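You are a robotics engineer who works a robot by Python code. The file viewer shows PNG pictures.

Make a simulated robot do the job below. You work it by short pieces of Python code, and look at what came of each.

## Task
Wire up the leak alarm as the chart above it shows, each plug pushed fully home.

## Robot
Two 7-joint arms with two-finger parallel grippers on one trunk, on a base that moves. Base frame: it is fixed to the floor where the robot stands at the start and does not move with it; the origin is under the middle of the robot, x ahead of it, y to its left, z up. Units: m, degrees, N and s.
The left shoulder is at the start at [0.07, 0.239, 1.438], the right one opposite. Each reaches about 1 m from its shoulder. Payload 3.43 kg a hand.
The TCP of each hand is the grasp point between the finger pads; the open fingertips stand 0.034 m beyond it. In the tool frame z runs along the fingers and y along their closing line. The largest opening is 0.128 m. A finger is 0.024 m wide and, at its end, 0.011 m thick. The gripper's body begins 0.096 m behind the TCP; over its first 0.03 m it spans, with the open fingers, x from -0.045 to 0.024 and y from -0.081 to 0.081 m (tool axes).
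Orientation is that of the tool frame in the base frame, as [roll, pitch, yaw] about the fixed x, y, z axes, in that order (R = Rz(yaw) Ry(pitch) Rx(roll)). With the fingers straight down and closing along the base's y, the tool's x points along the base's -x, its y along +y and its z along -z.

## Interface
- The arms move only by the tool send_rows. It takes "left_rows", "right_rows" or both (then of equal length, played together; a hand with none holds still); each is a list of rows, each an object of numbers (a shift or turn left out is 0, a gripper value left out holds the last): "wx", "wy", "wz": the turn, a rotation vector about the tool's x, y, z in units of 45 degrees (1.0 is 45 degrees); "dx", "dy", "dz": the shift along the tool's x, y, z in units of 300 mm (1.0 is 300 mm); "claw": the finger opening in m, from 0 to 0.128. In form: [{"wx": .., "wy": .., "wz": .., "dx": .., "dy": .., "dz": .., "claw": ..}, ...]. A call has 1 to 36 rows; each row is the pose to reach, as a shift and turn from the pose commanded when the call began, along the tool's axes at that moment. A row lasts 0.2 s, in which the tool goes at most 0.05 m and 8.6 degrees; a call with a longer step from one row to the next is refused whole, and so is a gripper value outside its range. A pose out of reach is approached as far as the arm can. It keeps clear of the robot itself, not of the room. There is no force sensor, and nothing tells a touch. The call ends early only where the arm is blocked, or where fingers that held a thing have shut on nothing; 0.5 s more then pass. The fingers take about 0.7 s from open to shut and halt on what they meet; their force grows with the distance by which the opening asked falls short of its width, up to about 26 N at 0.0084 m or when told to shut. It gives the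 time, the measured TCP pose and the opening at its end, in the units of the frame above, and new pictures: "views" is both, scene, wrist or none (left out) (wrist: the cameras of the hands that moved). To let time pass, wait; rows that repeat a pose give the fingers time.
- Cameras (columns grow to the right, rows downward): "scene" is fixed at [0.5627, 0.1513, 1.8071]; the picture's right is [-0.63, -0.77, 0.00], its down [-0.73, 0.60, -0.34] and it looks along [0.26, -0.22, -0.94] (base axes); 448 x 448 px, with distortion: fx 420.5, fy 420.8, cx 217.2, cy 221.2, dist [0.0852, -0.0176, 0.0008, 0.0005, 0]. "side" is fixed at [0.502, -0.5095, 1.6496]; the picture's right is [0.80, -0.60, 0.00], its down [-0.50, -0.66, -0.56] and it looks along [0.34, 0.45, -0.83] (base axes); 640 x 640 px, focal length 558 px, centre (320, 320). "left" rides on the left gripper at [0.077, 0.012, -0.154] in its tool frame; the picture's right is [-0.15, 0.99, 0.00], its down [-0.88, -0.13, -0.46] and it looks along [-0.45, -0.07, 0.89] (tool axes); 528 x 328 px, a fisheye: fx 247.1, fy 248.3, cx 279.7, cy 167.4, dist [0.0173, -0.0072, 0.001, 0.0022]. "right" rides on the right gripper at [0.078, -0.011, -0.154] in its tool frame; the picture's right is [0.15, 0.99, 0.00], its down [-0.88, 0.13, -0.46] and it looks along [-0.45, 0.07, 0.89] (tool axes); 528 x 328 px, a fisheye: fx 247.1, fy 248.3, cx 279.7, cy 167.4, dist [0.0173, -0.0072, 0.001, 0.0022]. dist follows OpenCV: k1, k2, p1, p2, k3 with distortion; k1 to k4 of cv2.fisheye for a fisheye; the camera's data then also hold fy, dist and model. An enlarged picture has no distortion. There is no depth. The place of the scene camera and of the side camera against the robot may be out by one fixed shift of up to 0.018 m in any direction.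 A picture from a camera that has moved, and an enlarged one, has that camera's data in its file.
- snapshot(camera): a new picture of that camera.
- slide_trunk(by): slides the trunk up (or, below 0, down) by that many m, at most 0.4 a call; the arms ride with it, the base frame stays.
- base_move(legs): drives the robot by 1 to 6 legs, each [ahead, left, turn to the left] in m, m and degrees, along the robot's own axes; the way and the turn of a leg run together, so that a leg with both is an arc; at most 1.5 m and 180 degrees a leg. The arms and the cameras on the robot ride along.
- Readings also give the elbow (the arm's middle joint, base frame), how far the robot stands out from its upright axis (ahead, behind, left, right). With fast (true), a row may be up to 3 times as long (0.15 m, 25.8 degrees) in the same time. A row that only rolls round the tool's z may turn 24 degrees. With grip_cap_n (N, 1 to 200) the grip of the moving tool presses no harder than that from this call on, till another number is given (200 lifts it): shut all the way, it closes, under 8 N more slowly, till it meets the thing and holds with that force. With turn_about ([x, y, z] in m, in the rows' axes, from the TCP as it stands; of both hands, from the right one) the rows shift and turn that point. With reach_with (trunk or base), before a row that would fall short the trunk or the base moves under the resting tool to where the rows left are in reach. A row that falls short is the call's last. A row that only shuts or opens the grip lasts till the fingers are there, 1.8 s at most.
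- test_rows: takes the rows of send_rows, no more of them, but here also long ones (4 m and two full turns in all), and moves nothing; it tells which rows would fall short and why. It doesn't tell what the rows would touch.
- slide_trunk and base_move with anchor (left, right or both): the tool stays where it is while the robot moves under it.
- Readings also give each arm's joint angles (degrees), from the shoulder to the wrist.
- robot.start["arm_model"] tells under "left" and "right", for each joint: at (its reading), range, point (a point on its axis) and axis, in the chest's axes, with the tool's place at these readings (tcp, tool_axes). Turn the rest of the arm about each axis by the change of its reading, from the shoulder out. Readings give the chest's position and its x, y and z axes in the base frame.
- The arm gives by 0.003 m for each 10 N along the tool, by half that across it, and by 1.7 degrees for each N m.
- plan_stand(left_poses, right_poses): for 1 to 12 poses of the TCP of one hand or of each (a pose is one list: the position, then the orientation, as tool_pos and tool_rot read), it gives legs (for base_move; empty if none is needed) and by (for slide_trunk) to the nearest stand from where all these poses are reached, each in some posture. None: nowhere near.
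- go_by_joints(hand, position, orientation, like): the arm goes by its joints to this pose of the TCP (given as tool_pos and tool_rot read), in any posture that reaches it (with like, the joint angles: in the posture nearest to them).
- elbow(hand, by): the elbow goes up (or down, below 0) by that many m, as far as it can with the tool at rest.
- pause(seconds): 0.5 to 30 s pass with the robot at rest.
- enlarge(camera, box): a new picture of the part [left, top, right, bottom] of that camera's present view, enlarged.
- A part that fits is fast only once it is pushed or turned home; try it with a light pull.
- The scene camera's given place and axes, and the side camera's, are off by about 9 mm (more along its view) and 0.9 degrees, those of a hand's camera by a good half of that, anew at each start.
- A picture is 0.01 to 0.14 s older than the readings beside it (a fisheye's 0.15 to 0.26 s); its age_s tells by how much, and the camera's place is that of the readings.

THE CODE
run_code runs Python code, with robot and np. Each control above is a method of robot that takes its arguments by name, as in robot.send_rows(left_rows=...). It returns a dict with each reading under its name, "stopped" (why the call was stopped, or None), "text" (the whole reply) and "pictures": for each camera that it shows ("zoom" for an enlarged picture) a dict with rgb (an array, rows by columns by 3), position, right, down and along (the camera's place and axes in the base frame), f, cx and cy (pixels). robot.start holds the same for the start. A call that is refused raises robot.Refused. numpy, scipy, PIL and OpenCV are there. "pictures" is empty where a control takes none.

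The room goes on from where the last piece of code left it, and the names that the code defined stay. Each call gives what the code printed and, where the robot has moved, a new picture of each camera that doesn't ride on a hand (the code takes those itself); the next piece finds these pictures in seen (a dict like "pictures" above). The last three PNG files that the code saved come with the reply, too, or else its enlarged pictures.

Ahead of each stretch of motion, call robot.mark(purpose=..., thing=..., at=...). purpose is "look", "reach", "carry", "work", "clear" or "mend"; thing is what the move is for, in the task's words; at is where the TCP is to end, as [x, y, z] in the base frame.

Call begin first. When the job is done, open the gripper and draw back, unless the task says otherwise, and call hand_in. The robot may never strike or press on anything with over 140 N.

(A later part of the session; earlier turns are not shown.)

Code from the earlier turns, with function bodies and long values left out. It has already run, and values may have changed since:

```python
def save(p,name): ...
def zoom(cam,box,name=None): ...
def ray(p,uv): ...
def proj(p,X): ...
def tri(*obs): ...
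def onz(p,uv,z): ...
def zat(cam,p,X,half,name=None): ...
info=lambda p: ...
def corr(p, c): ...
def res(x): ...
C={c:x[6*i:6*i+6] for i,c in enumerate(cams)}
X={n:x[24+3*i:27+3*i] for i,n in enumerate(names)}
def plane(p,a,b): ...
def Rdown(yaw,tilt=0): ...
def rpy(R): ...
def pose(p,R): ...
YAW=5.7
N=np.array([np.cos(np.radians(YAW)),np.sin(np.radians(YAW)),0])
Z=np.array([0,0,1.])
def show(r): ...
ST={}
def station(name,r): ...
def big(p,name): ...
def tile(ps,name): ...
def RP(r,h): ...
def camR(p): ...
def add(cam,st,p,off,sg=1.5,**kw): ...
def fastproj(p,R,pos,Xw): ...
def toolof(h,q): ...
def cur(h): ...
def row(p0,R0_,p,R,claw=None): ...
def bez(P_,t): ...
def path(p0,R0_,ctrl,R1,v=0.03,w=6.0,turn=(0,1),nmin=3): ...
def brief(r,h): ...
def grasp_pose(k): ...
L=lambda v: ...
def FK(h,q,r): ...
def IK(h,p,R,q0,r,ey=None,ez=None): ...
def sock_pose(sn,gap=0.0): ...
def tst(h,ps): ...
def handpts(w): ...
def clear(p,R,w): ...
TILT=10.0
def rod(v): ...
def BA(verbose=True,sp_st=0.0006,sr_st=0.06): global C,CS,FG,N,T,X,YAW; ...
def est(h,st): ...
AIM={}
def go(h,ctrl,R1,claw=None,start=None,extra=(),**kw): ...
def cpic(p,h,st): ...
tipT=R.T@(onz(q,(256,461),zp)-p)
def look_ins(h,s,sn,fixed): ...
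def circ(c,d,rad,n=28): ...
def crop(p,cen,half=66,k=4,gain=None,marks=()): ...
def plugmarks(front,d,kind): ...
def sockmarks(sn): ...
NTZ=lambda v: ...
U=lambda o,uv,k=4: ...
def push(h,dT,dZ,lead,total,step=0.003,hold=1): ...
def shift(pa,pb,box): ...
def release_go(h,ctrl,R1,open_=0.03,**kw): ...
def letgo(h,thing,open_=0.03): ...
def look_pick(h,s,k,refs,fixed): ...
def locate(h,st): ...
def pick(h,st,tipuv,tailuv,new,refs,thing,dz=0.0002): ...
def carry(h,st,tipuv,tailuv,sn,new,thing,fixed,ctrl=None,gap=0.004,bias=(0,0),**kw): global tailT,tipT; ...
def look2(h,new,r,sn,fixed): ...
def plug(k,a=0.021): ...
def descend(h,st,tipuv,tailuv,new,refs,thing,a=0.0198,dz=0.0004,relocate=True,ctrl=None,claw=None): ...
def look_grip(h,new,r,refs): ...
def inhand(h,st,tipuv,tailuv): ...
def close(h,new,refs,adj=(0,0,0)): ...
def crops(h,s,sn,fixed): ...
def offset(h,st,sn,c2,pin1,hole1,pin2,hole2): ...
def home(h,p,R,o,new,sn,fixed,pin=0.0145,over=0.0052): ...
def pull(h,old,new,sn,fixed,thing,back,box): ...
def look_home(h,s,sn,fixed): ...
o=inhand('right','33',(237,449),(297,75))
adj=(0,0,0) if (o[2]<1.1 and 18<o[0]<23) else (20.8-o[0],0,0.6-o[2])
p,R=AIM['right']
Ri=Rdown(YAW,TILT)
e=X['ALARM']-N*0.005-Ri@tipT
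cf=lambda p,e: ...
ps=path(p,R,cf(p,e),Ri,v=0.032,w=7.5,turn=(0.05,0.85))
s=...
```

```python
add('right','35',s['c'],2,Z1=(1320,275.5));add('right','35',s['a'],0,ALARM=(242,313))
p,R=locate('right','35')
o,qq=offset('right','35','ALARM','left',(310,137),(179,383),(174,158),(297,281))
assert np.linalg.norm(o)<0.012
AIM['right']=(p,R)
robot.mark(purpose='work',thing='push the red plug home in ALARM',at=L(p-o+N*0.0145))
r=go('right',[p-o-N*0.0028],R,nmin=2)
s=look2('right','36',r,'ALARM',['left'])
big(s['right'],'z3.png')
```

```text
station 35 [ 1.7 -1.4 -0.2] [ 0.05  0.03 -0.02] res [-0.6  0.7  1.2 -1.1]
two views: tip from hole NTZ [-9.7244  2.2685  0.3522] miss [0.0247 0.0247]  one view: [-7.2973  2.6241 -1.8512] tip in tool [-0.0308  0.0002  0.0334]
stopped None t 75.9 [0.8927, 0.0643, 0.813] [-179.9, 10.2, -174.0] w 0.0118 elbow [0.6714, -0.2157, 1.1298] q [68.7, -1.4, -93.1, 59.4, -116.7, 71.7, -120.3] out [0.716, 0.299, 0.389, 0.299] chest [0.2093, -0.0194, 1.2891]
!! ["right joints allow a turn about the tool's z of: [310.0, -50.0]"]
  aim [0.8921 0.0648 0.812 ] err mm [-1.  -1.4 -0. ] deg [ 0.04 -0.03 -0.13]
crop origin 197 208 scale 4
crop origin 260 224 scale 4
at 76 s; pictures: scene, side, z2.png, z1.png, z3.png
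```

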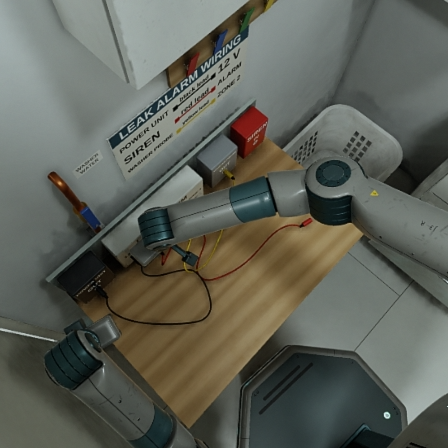

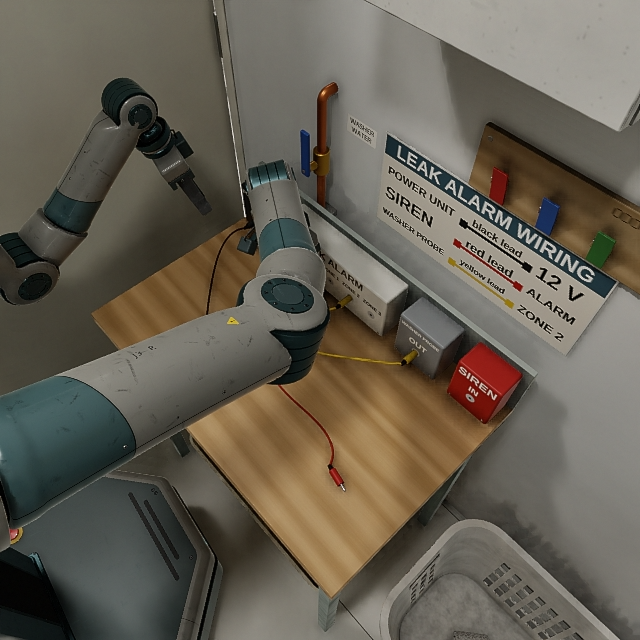

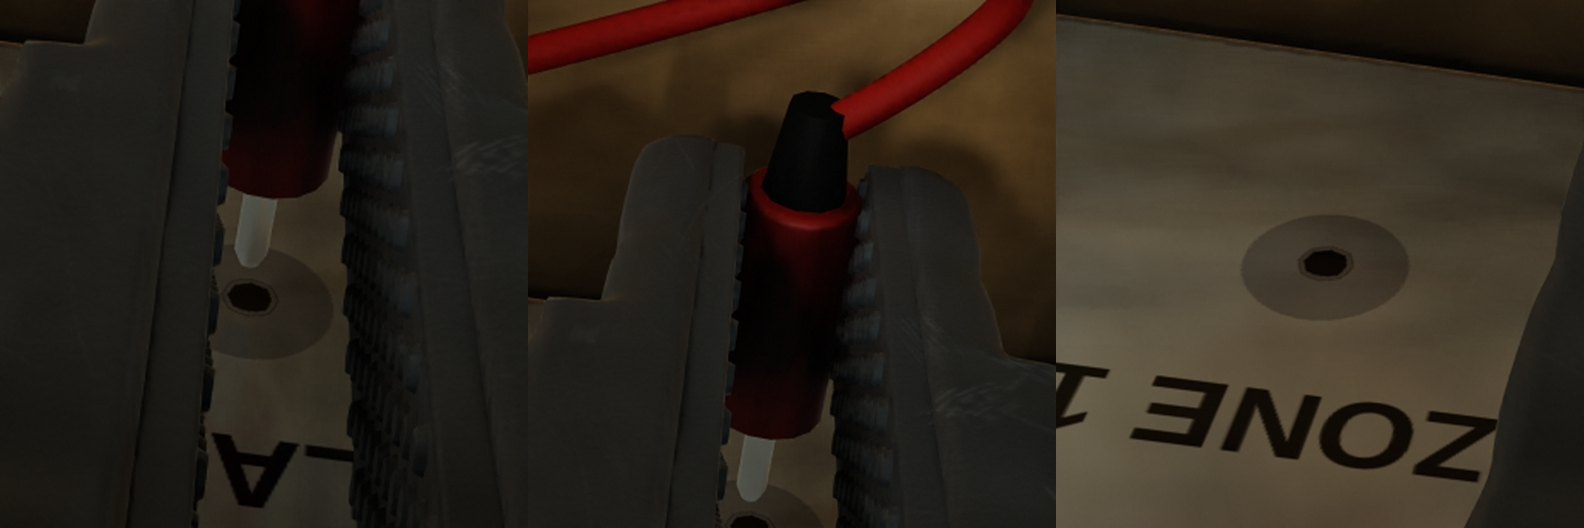

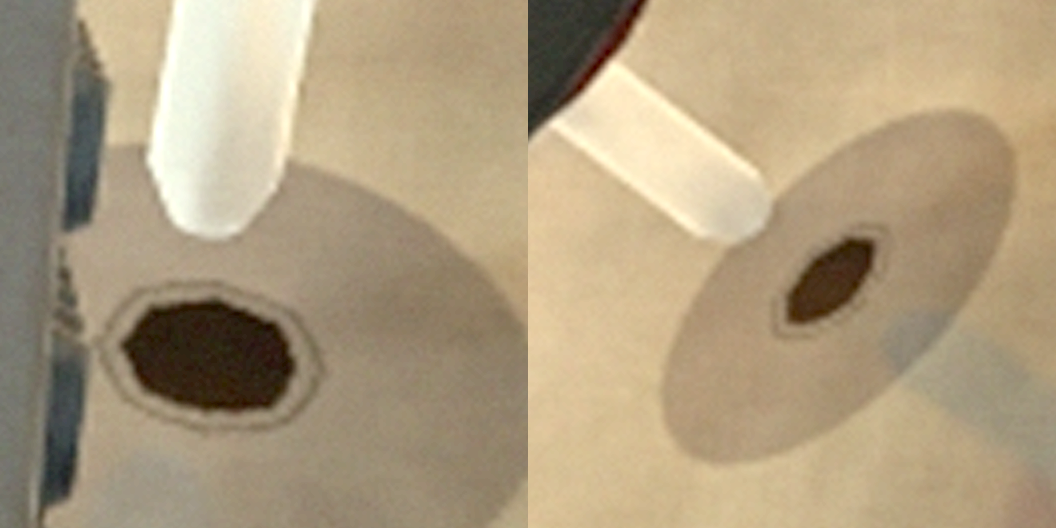

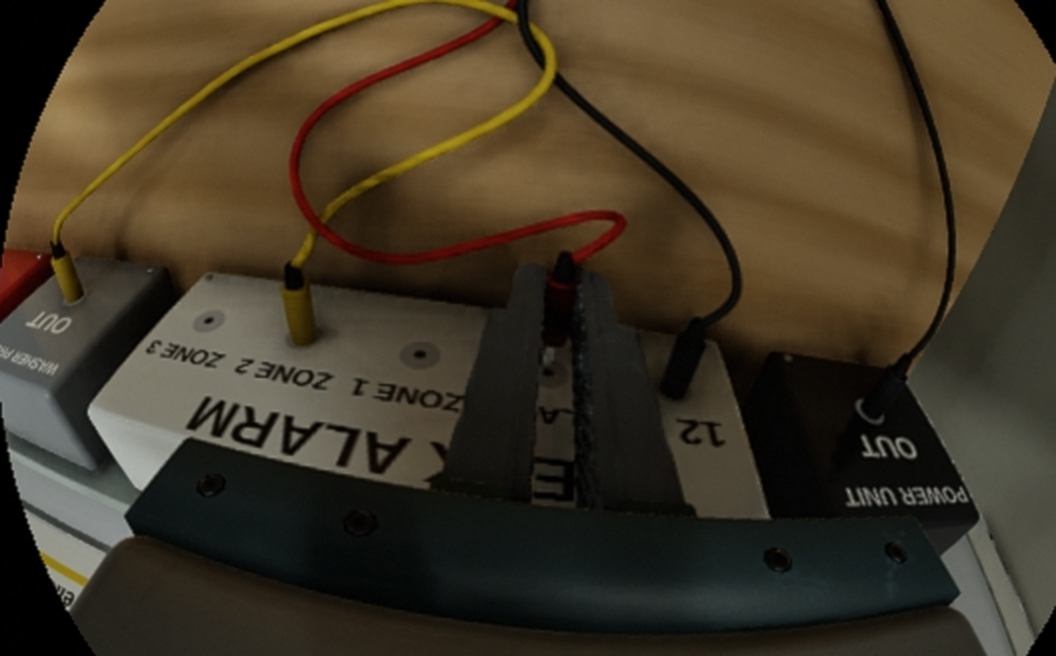

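```python
add('right','36',s['c'],2,Z1=(1325,267.5));add('right','36',s['a'],0,ALARM=(249.5,301.5))
p,R=locate('right','36')
o,qq=offset('right','36','ALARM','left',(209,217),(209,355),(745-528,221),(830-528,281))
s=home('right',p,R,o,'37','ALARM',['left'])
```

```text
station 36 [ 0.9 -0.5 -0.2] [ 0.03  0.01 -0.01] res [-0.6 -0.3  0.9 -0.3]
two views: tip from hole NTZ [-4.6021 -0.6421 -0.389 ] miss [0.0788 0.0788]  one view: [-2.2141 -0.1388 -2.4666] tip in tool [-0.0308  0.      0.0336]
stopped None t 78.3 [0.9103, 0.0668, 0.8138] [-179.8, 9.2, -173.9] w 0.0118 elbow [0.6688, -0.1949, 1.134] q [69.0, -4.5, -92.2, 50.9, -114.0, 71.1, -126.4] out [0.736, 0.299, 0.389, 0.303] chest [0.206, -0.0179, 1.2882]
!! ["right joints allow a turn about the tool's z of: [320.0, -40.0]"]
  aim [0.9144 0.0673 0.8121] err NTZ [-4.7 -0.5  1.4] [-4.1 -0.   1.7]
crop origin 171 212 scale 3
crop origin 252 215 scale 3
at 78 s; pictures: scene, side, z2.png, z3.png, z1.png
```

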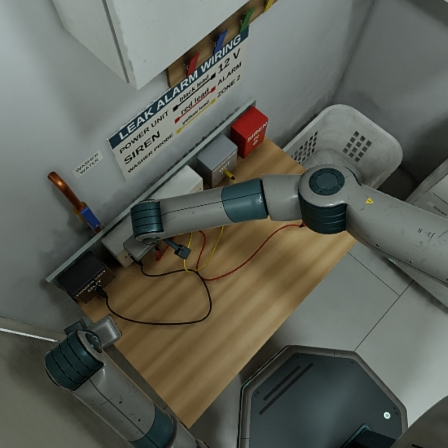

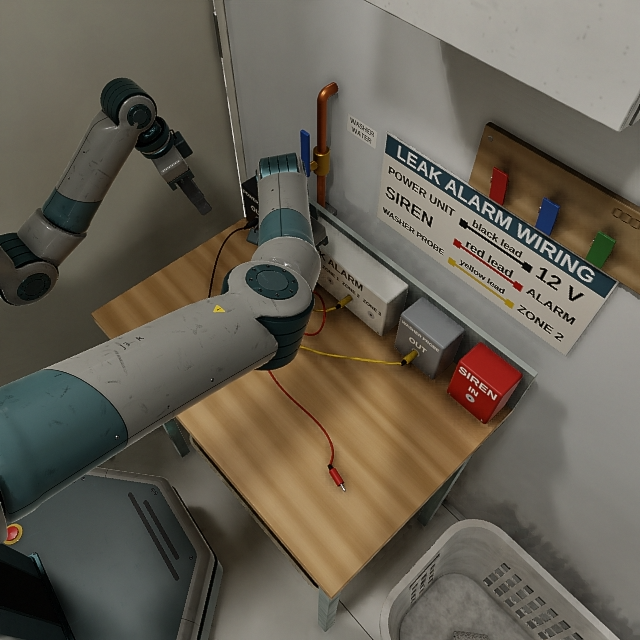

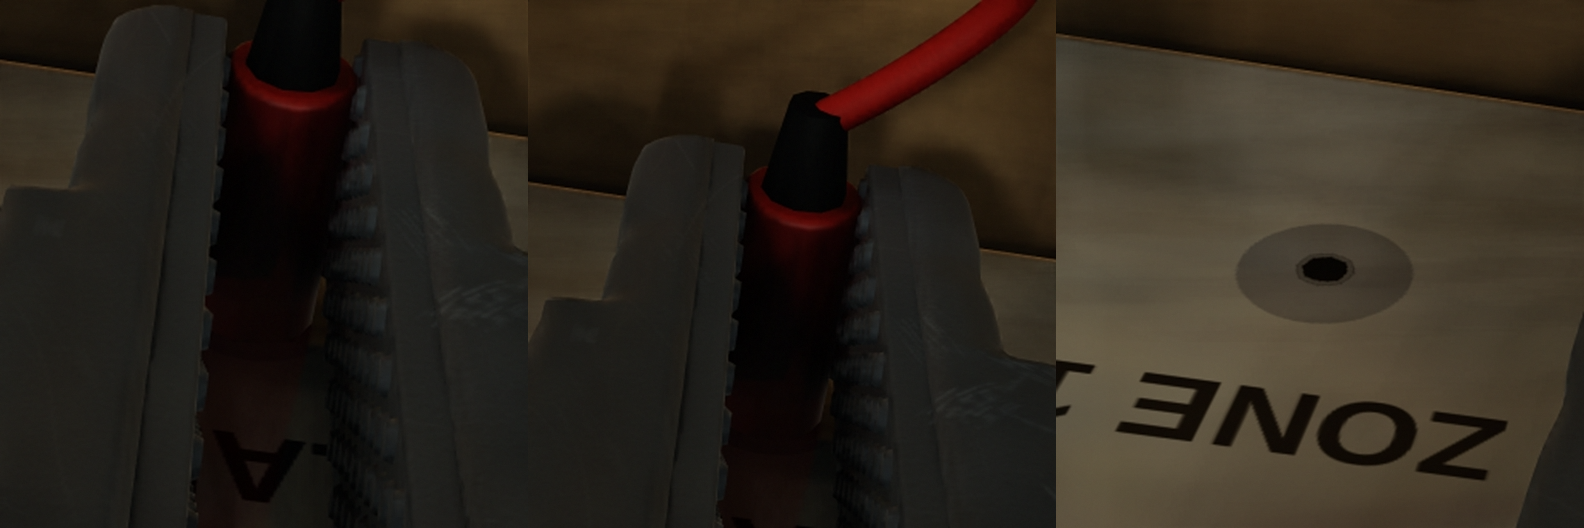

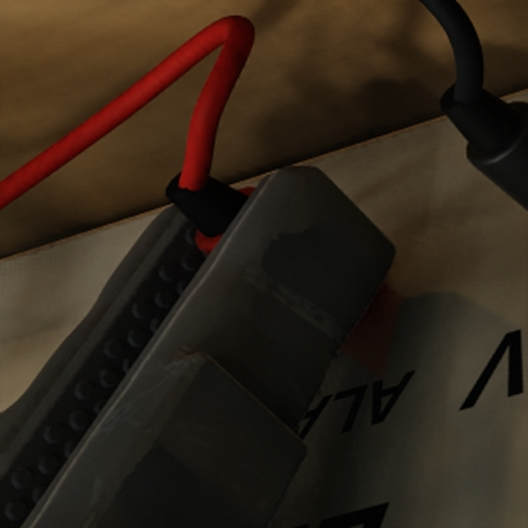

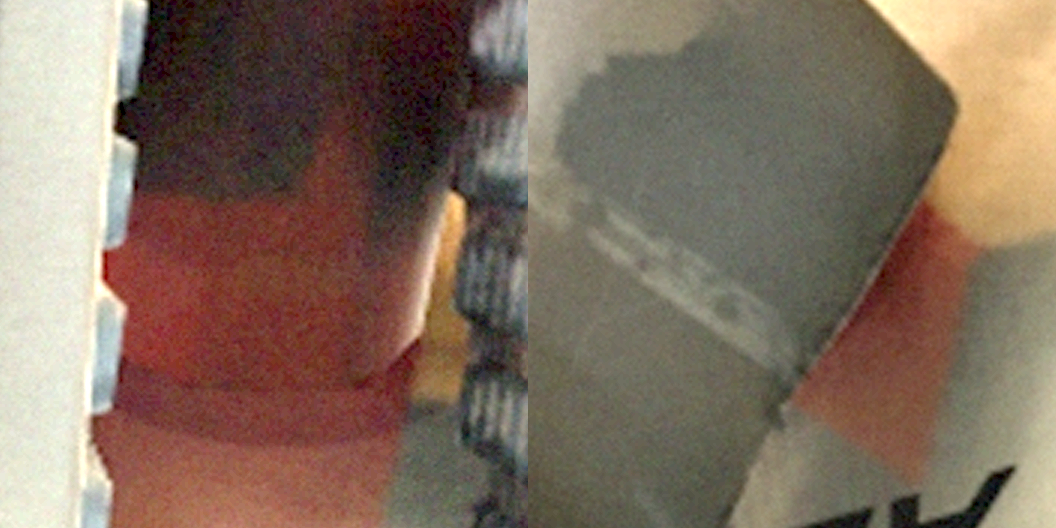

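```python
s=pull('right','37','38','ALARM',['left'],'light pull on the red plug in ALARM',0.0058,None)
a=zat('side',corr(s['side'],C['side']),(X['r2tip']+X['r2tail'])/2,30)
tile([crop(ST[k]['b'],(250,420),66,4) for k in('24','37','38')],'z2.png')
tile([a],'z3.png');print(proj(corr(a,C['side']),[X[k] for k in('r2tip','r2tail')]))
```

```text
stopped None t 79.3 [0.9099, 0.0666, 0.8135] [-179.9, 9.9, -173.9] w 0.0118 elbow [0.6718, -0.2048, 1.1336] q [69.0, -3.8, -92.5, 52.9, -114.9, 70.8, -124.9] out [0.734, 0.299, 0.389, 0.302] chest [0.2096, -0.0185, 1.2872]
!! ["right joints allow a turn about the tool's z of: [320.0, -50.0]"]
  aim [0.9086 0.0667 0.8121] err NTZ [ 0.6 -1.1  1.8] [ 1.3 -0.2  1.4]
crop origin 167 218 scale 3
crop origin 249 213 scale 3
crop origin 184 354 scale 4
crop origin 184 354 scale 4
crop origin 184 354 scale 4
[[411.823  464.6633]
 [233.7368 180.8691]]
at 79 s; pictures: scene, side, z1.png, z2.png, z3.png
```

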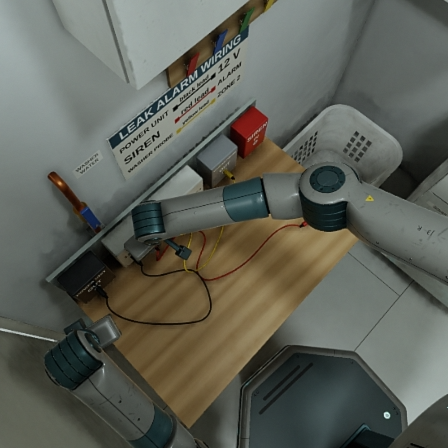

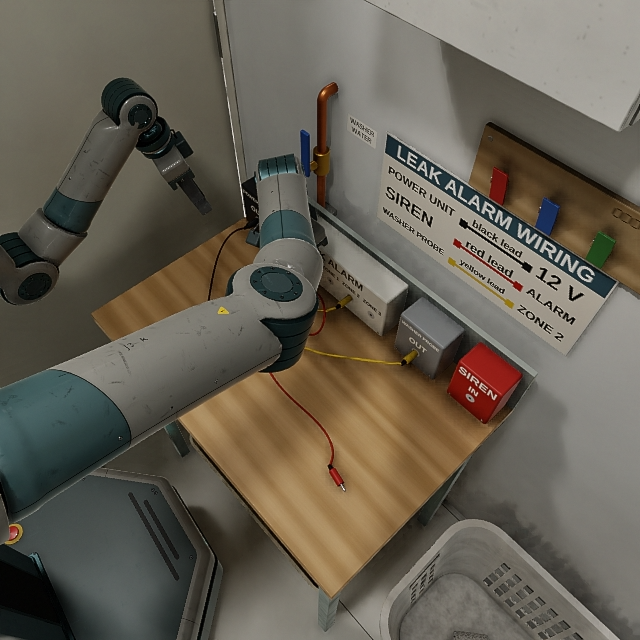

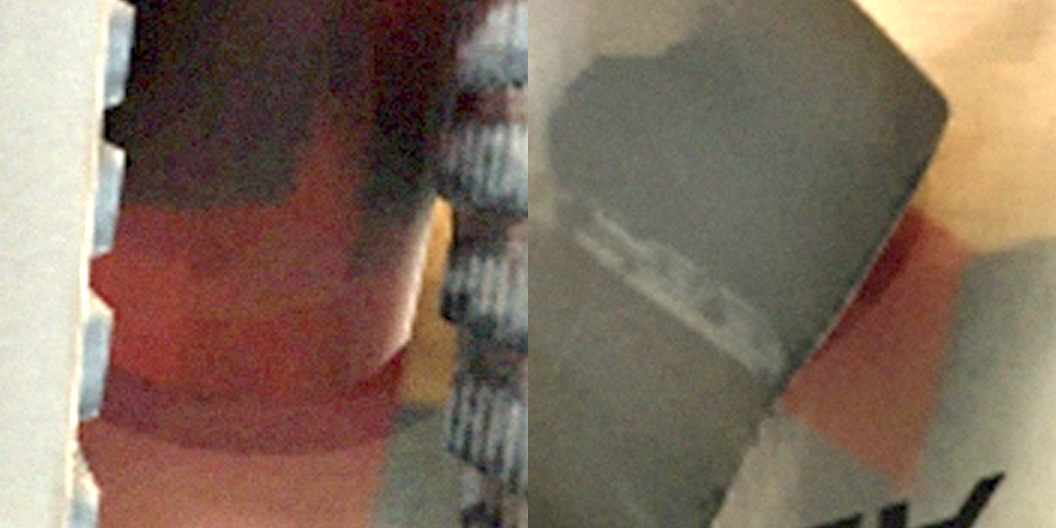

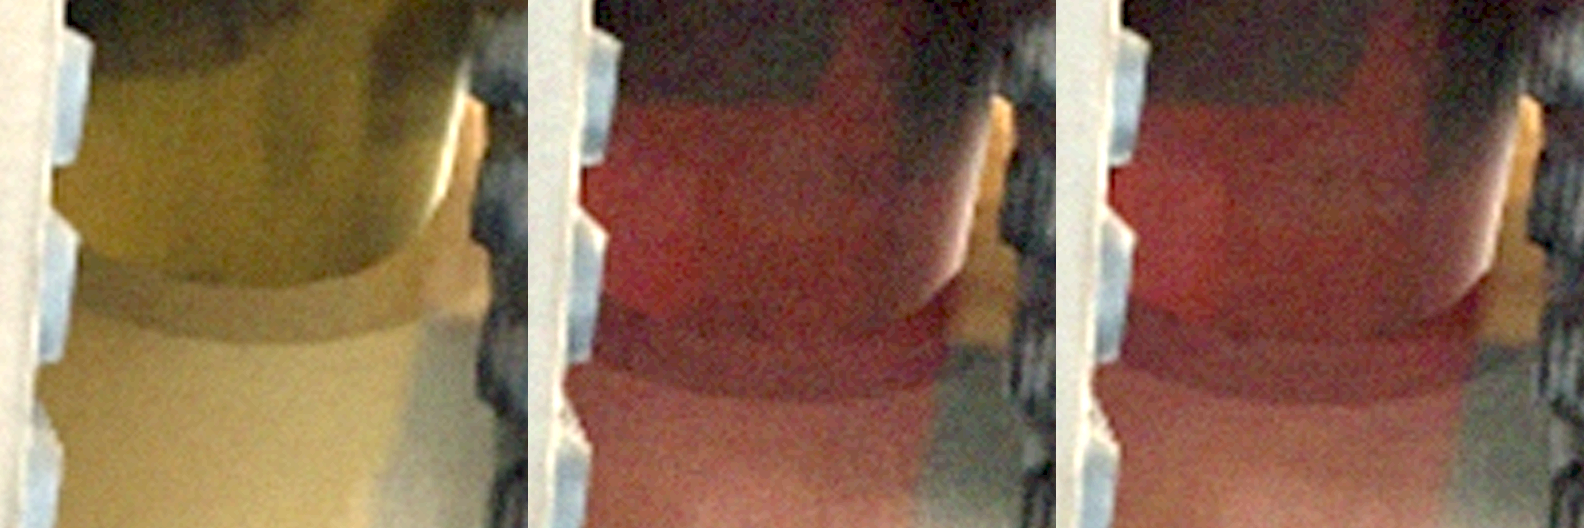

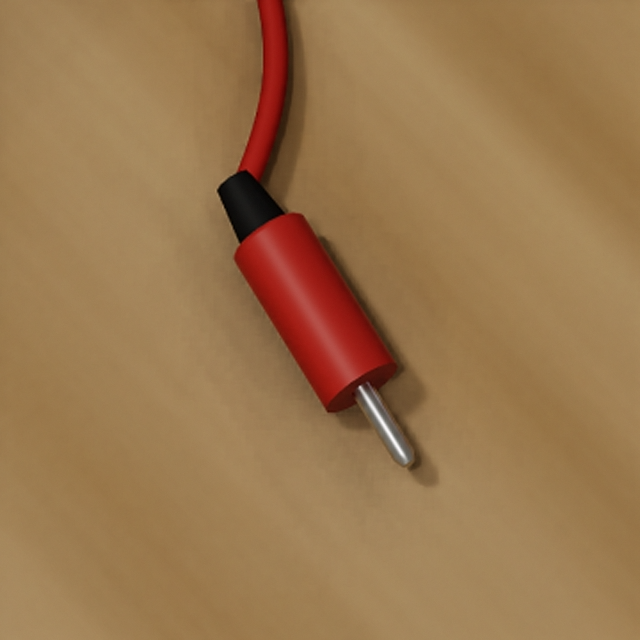

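```python
letgo('right','red plug in ALARM',0.028)
g,Rg=grasp_pose('r2');p0=AIM['right'][0];e=g+Z*0.024
robot.mark(purpose='reach',thing='other plug of the red lead',at=L(g))
r=go('right',[p0+Z*0.085-N*0.018,p0+Z*0.085-N*0.06,e+Z*0.08,e],Rg,v=0.036,w=7.5,turn=(0.14,0.97))
s=station('39',r)
look_pick('right',s,'r2',['siren','probe'],[('scene',X['ALARM']-N*0.015),('side',X['ALARM']-N*0.015),('left',X['ALARM']-N*0.01)])
```

```text
open 0.0278 None
stopped None t 86.1 [0.7152, -0.2875, 0.7998] [180.0, 9.8, 83.7] w 0.0278 elbow [0.5455, -0.5323, 1.0957] q [54.0, 43.5, -81.1, 107.6, -123.1, 91.5, -19.7] out [0.631, 0.299, 0.388, 0.586] chest [0.2095, -0.02, 1.2865]
!! ["right joints allow a turn about the tool's z of: [210.0, -160.0]"]
  aim [ 0.712  -0.2871  0.7996] err mm [ 3.5 -1.6 -1.3] deg [ 0.29 -0.03  0.12]
predicted [[234. 481.]
 [294. 108.]] [259. 245.] [706. 226.]
at 86 s; pictures: scene, side, z1.png, z2.png, z3.png
```

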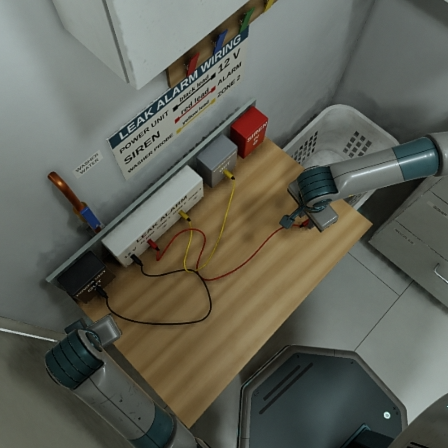

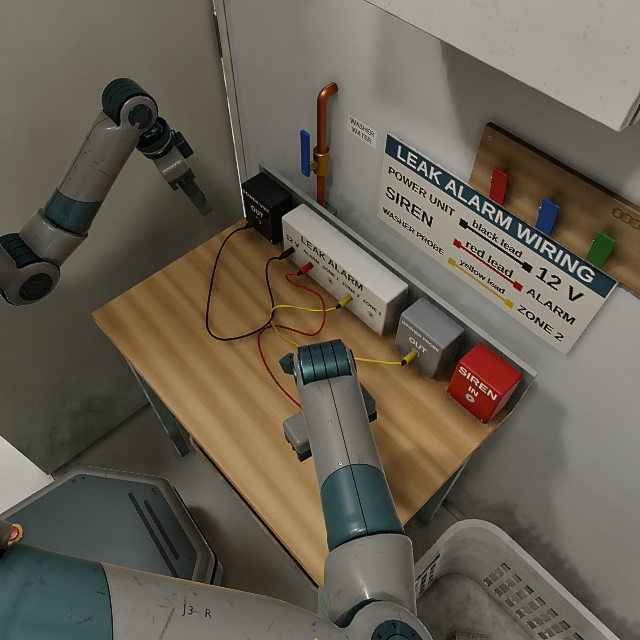

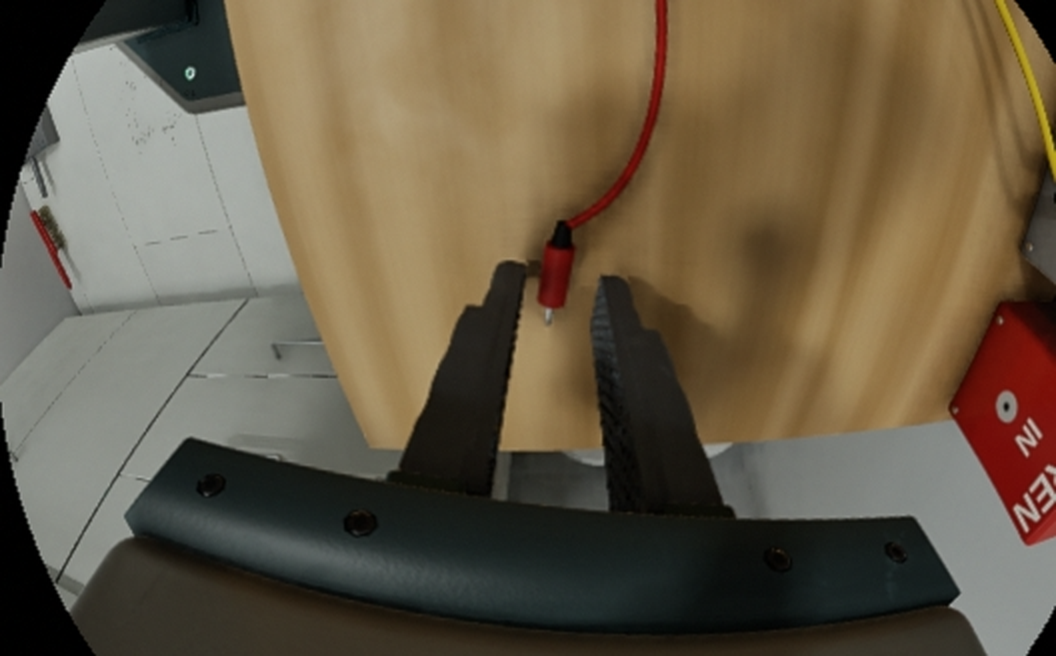

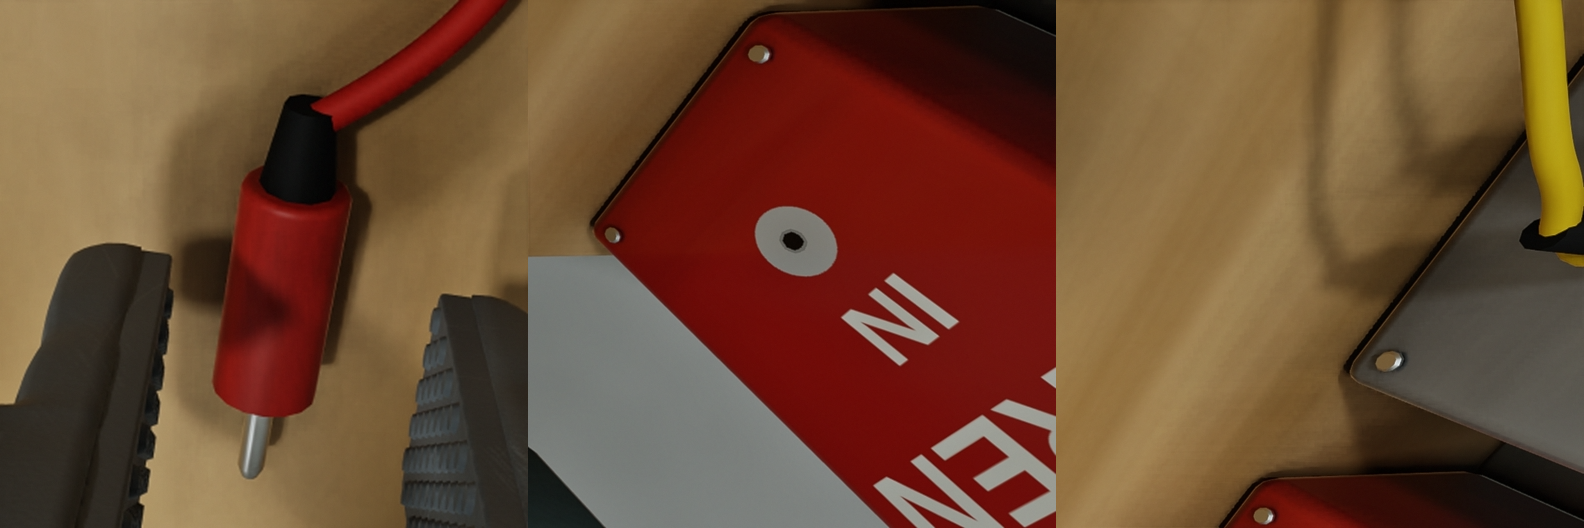

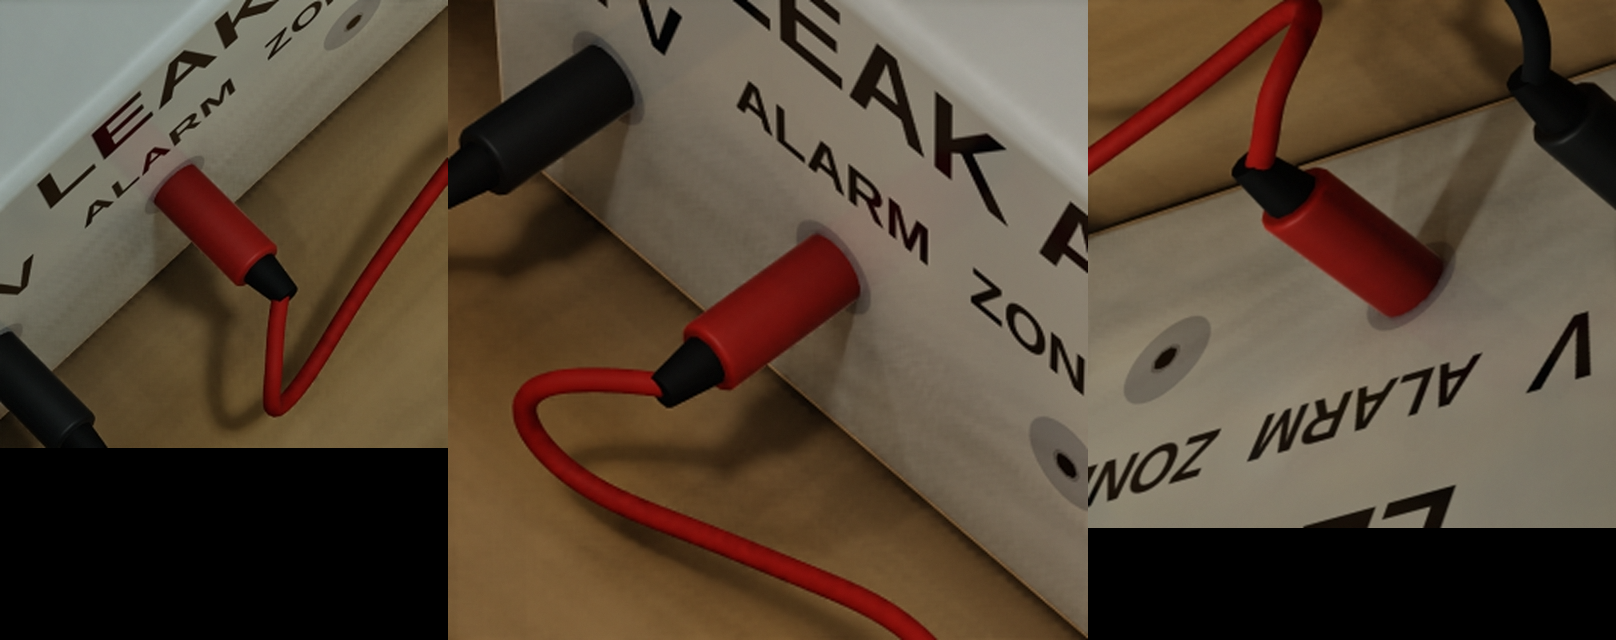

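```python
add('right','39',s['b'],1,siren=(796,241.5));add('right','39',s['a'],0,4,r2tip=(250,474),r2tail=(312,108))
s=descend('right','39',(249,479),(312,108),'40',['siren','r2tail'],'other plug of the red lead',a=0.0203,dz=0.0008)
```

```text
station 39 [-1.6  0.4 -0.2] [-0.03 -0.09  0.07] res [-0.8  0.8 -0.3  1.3 -0.7 -1.6]
plug [ 0.7139 -0.2718  0.7457] [ 0.708  -0.3237  0.7457] -96.52417744339161 0.05219059281311577 move [ -1.4074   2.1639 -22.3841]
stopped None t 87.4 [0.7132, -0.2849, 0.7775] [179.8, 10.0, 83.4] w 0.0278 elbow [0.5429, -0.5288, 1.083] q [52.4, 42.5, -82.0, 105.7, -125.1, 89.9, -19.4] out [0.631, 0.299, 0.388, 0.58] chest [0.2095, -0.0199, 1.2865]
!! ["right joints allow a turn about the tool's z of: [220.0, -160.0]"]
  aim [ 0.7122 -0.2868  0.7764] err mm [0.8 1.5 2. ] deg [-0.1  -0.26 -0.13]
at 87 s; pictures: scene, side, z2.png
```

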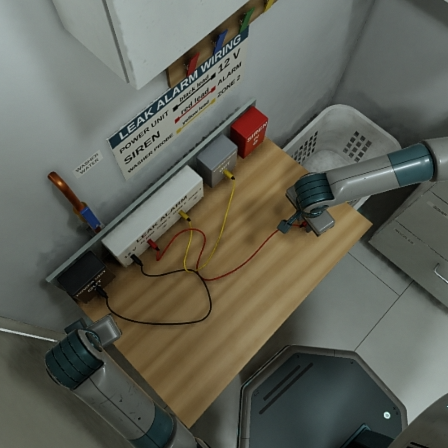

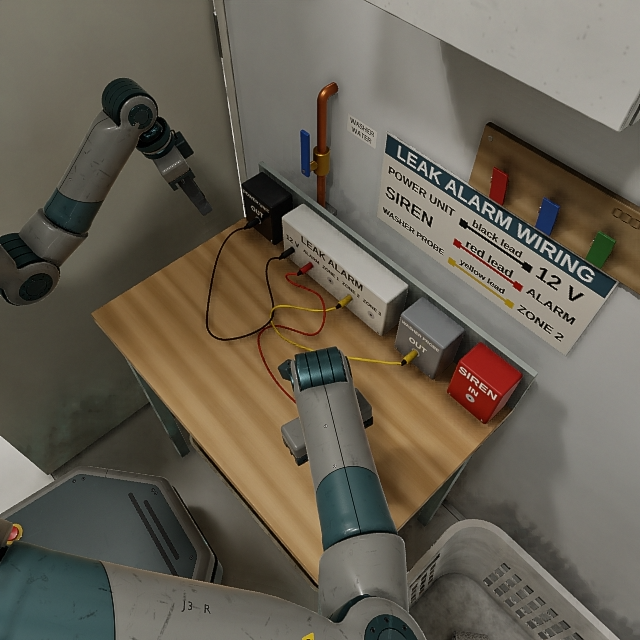

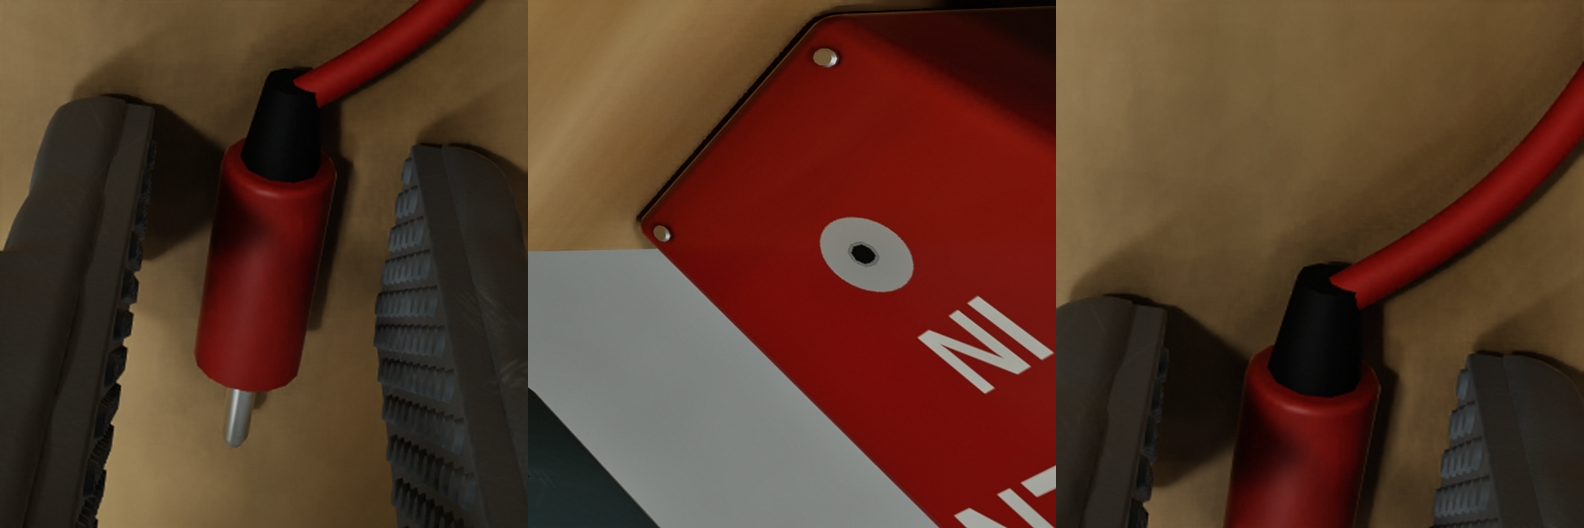

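```python
add('right','40',s['b'],1,siren=(866.5,254.5));add('right','40',s['c'],2,4,r2tail=(1329,277))
o=inhand('right','40',(235,448),(293,79))
adj=(0,0,0) if (o[2]<1.3 and 17.5<o[0]<23) else (20.3-o[0],0,0.6-o[2])
s=close('right','41',['siren','r2tail'],adj=adj)
p,R=AIM['right'];Ri=Rdown(YAW,TILT);e=X['siren']-N*0.005-Ri@tipT
cf=lambda p,e:[p+Z*0.05,e-N*0.11+Z*0.003,e]
ps=path(p,R,cf(p,e),Ri,v=0.03,w=7.8,turn=(0.03,0.88));print(len(ps))
print(tst('right',ps+[(e+N*0.026,Ri)]))
```

```text
station 40 [-0.8 -0.6  1. ] [ 0.04 -0.04 -0.  ] res [-0.9  0.7 -0.  -1. ]
grip along, left, up (mm) [19.1764 -0.1209  1.5288] len 0.05291429349910449
stopped None t 88.0 [0.7126, -0.2861, 0.7767] [179.9, 10.0, 83.4] w 0.0116 elbow [0.5426, -0.5242, 1.0828] q [52.4, 42.6, -81.9, 105.4, -124.9, 89.7, -19.8] out [0.631, 0.299, 0.388, 0.581] chest [0.2092, -0.0198, 1.2865]
!! ["right joints allow a turn about the tool's z of: [220.0, -160.0]"]
24
every row is in reach
at 88 s; pictures: scene, side, z2.png
```

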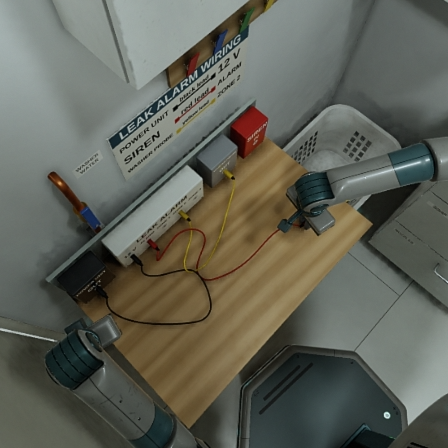

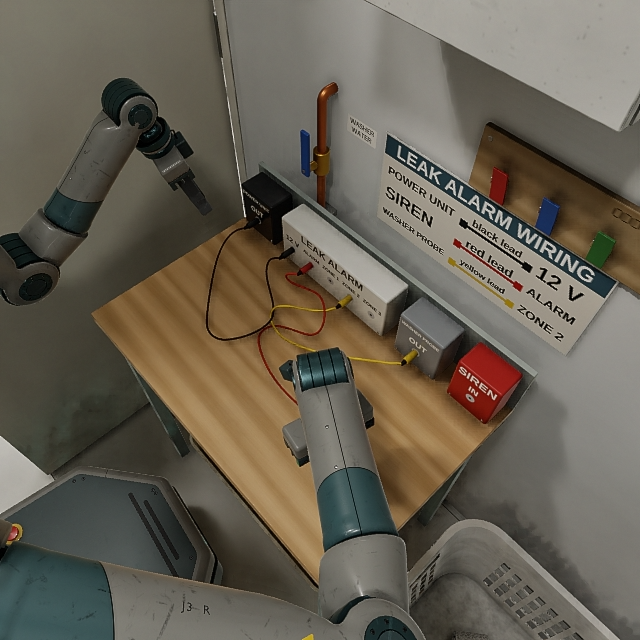

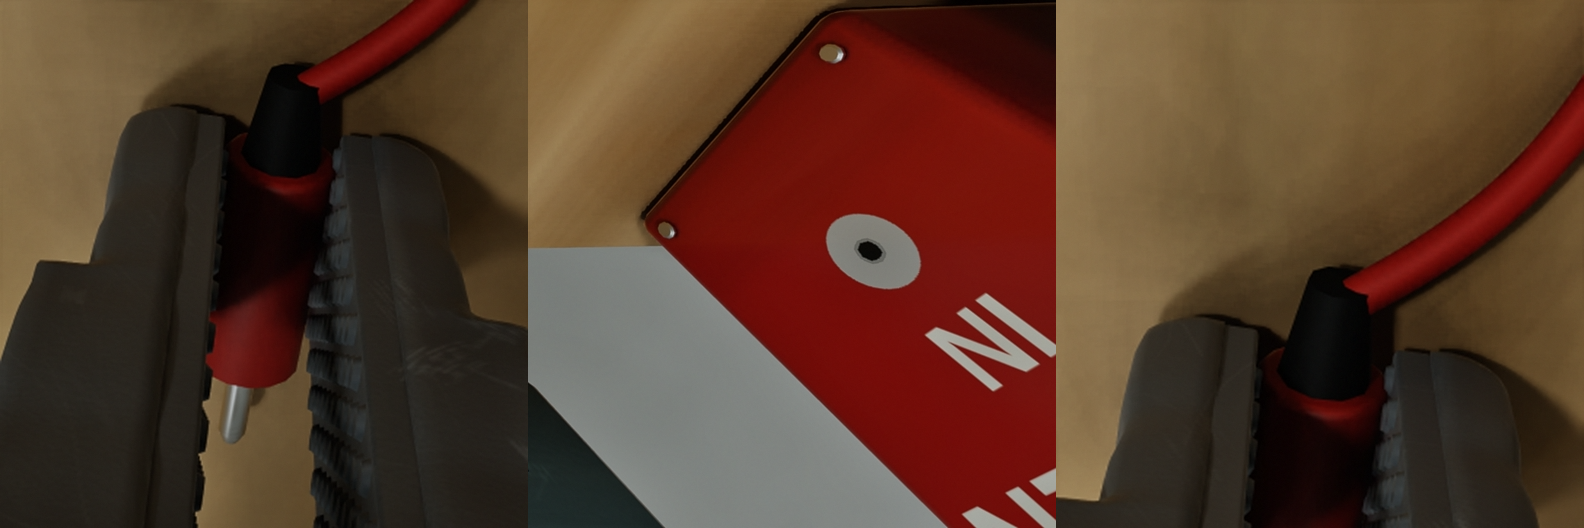

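```python
add('right','41',s['b'],1,siren=(873.5,251.5));add('right','41',s['c'],2,4,r2tail=(1342,280))
s=carry('right','41',(230,443),(296,75),'siren','42','plug of the red lead, to SIREN IN',['left','scene'],gap=0.0045,ctrl=cf,v=0.03,w=7.8,turn=(0.03,0.88))
```

```text
station 41 [-1.6 -0.7  1.1] [ 0.   -0.01  0.05] res [-0.8  1.1 -0.4 -1.4]
in hand [-0.0321 -0.0001  0.0375] [0.0197 0.0001 0.0284] 0.05264293090270355
stopped None t 93.2 [0.9311, -0.3394, 0.8157] [-179.5, 10.1, -173.9] w 0.0116 elbow [0.6054, -0.4971, 1.1601] q [68.8, 37.9, -89.4, 71.4, -108.3, 64.3, -148.8] out [0.757, 0.299, 0.388, 0.55] chest [0.2086, -0.0198, 1.2868]
!! ["right joints allow a turn about the tool's z of: [350.0, -20.0]"]
  aim [ 0.9293 -0.3395  0.8159] err mm [ 1.5 -0.5 -0.4] deg [-0.44 -0.    0.25]
crop origin 197 209 scale 4
crop origin 269 186 scale 4
crop origin 125 133 scale 4
at 93 s; pictures: scene, side, z2.png, z3.png, z1.png
```

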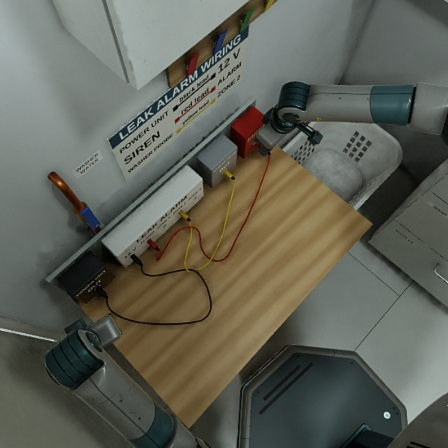

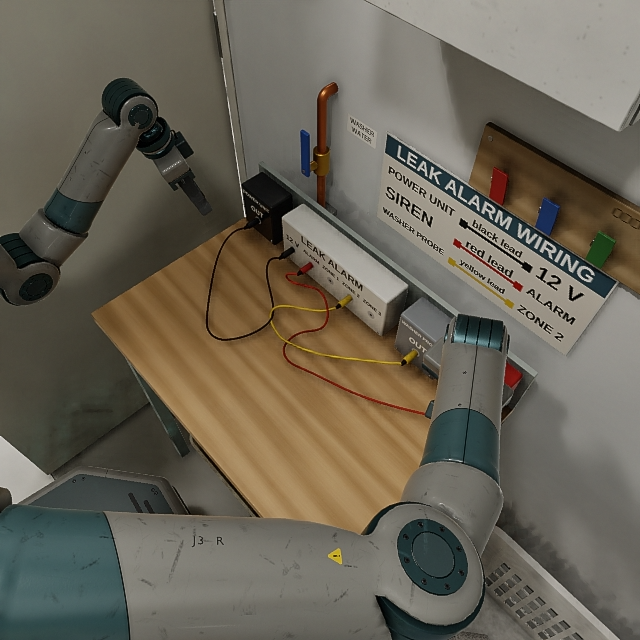

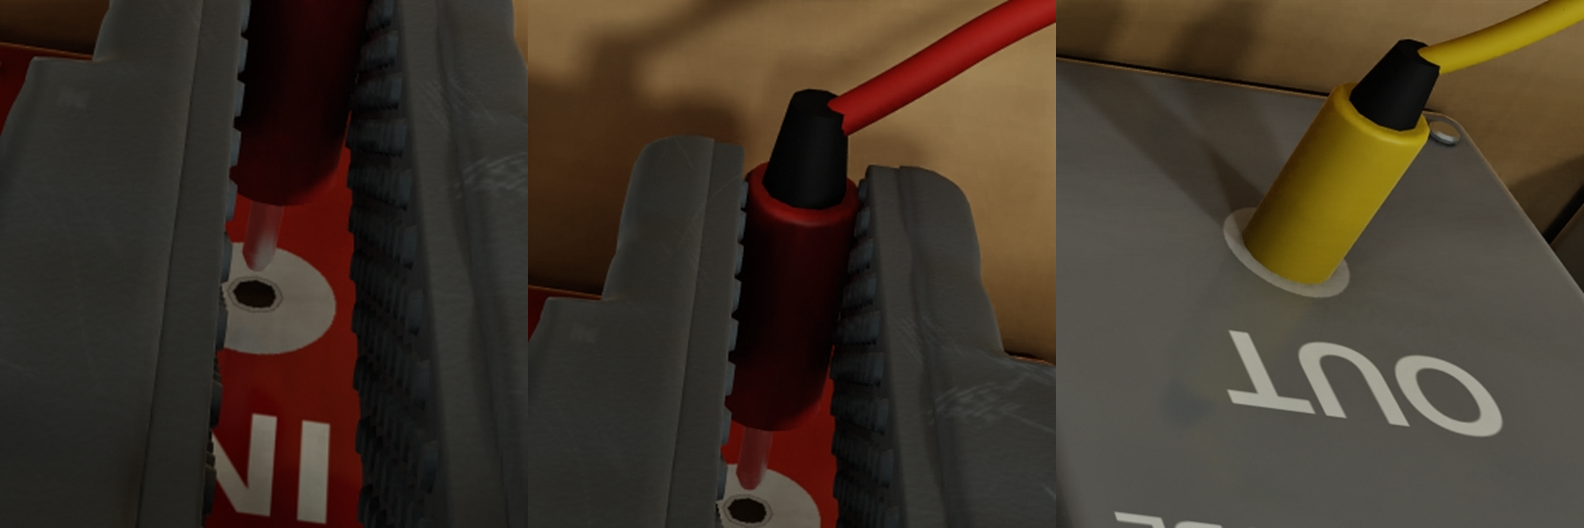

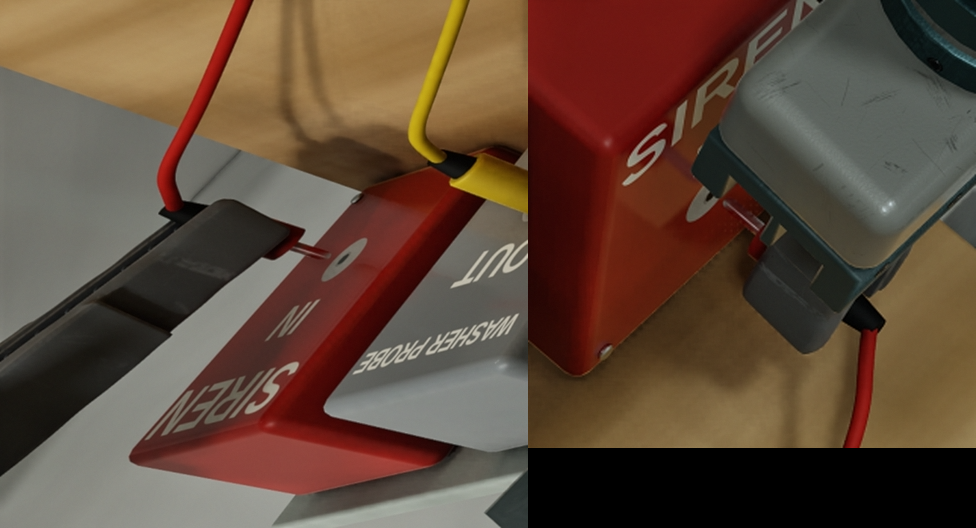

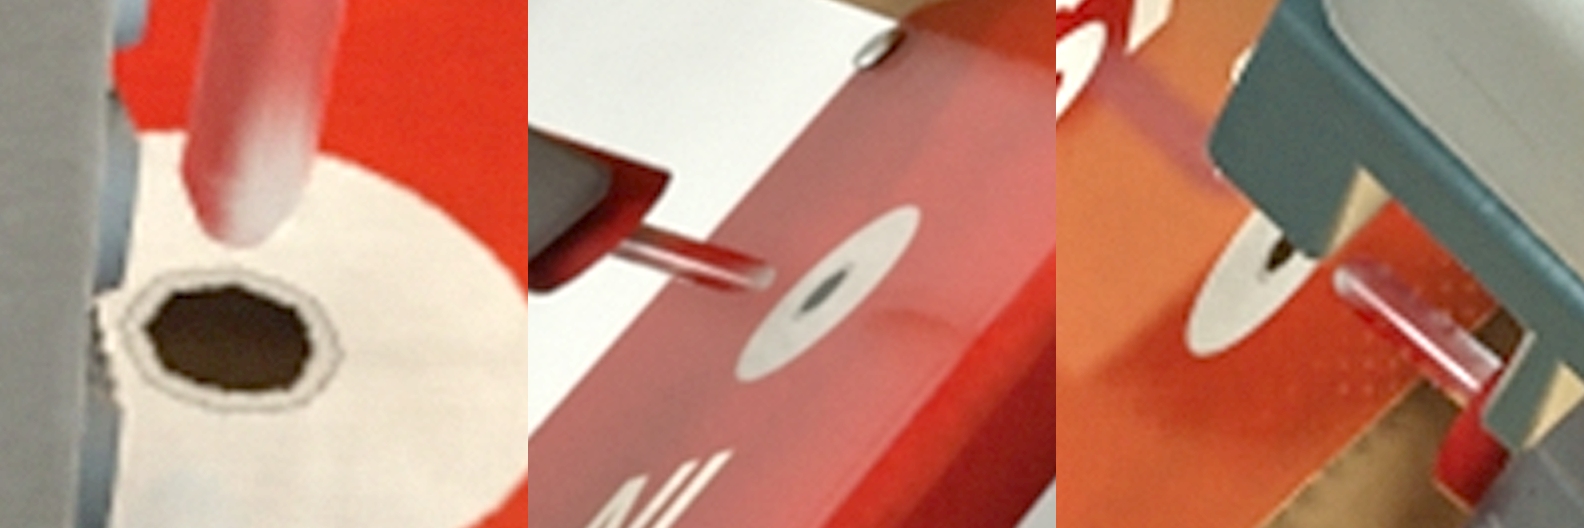

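```python
add('right','42',s['c'],2,2,probe=(1286.5,253));add('right','42',s['a'],0,siren=(254.5,298))
p,R=locate('right','42')
o,qq=offset('right','42','siren','left',(241,224),(229,339),(767-528,279),(824-528,292))
o2,_=offset('right','42','siren','scene',(241,224),(229,339),(1341-1056,279),(1289-1056,243))
if np.abs(NTZ(o)[1:]).max()<0.9: s=home('right',p,R,o,'43','siren',['left'])
```

```text
station 42 [ 0.6 -0.5 -1. ] [-0.04  0.02 -0.05] res [ 1.6 -0.7 -0.7  0.1]
two views: tip from hole NTZ [-4.5434 -0.2633  0.3541] miss [0.093 0.093]  one view: [-3.5892 -0.1827  0.1502] tip in tool [-0.0312 -0.0002  0.0371]
two views: tip from hole NTZ [-4.1777 -0.2693  0.1273] miss [0.0485 0.0485]  one view: [-3.5892 -0.1827  0.1502] tip in tool [-0.0316 -0.0002  0.0374]
stopped None t 95.7 [0.9489, -0.337, 0.8174] [-179.5, 9.4, -173.9] w 0.0116 elbow [0.6167, -0.4795, 1.1578] q [69.2, 34.7, -88.9, 64.9, -106.3, 64.8, -152.7] out [0.777, 0.299, 0.388, 0.529] chest [0.2071, -0.0207, 1.2865]
!! ["right joints allow a turn about the tool's z of: [350.0, -20.0]"]
  aim [ 0.9538 -0.3369  0.8157] err NTZ [-3.9 -0.4  0.4] [-4.9  0.4  1.7]
crop origin 169 212 scale 3
crop origin 260 171 scale 3
at 96 s; pictures: scene, side, z2.png, z3.png, z1.png
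```

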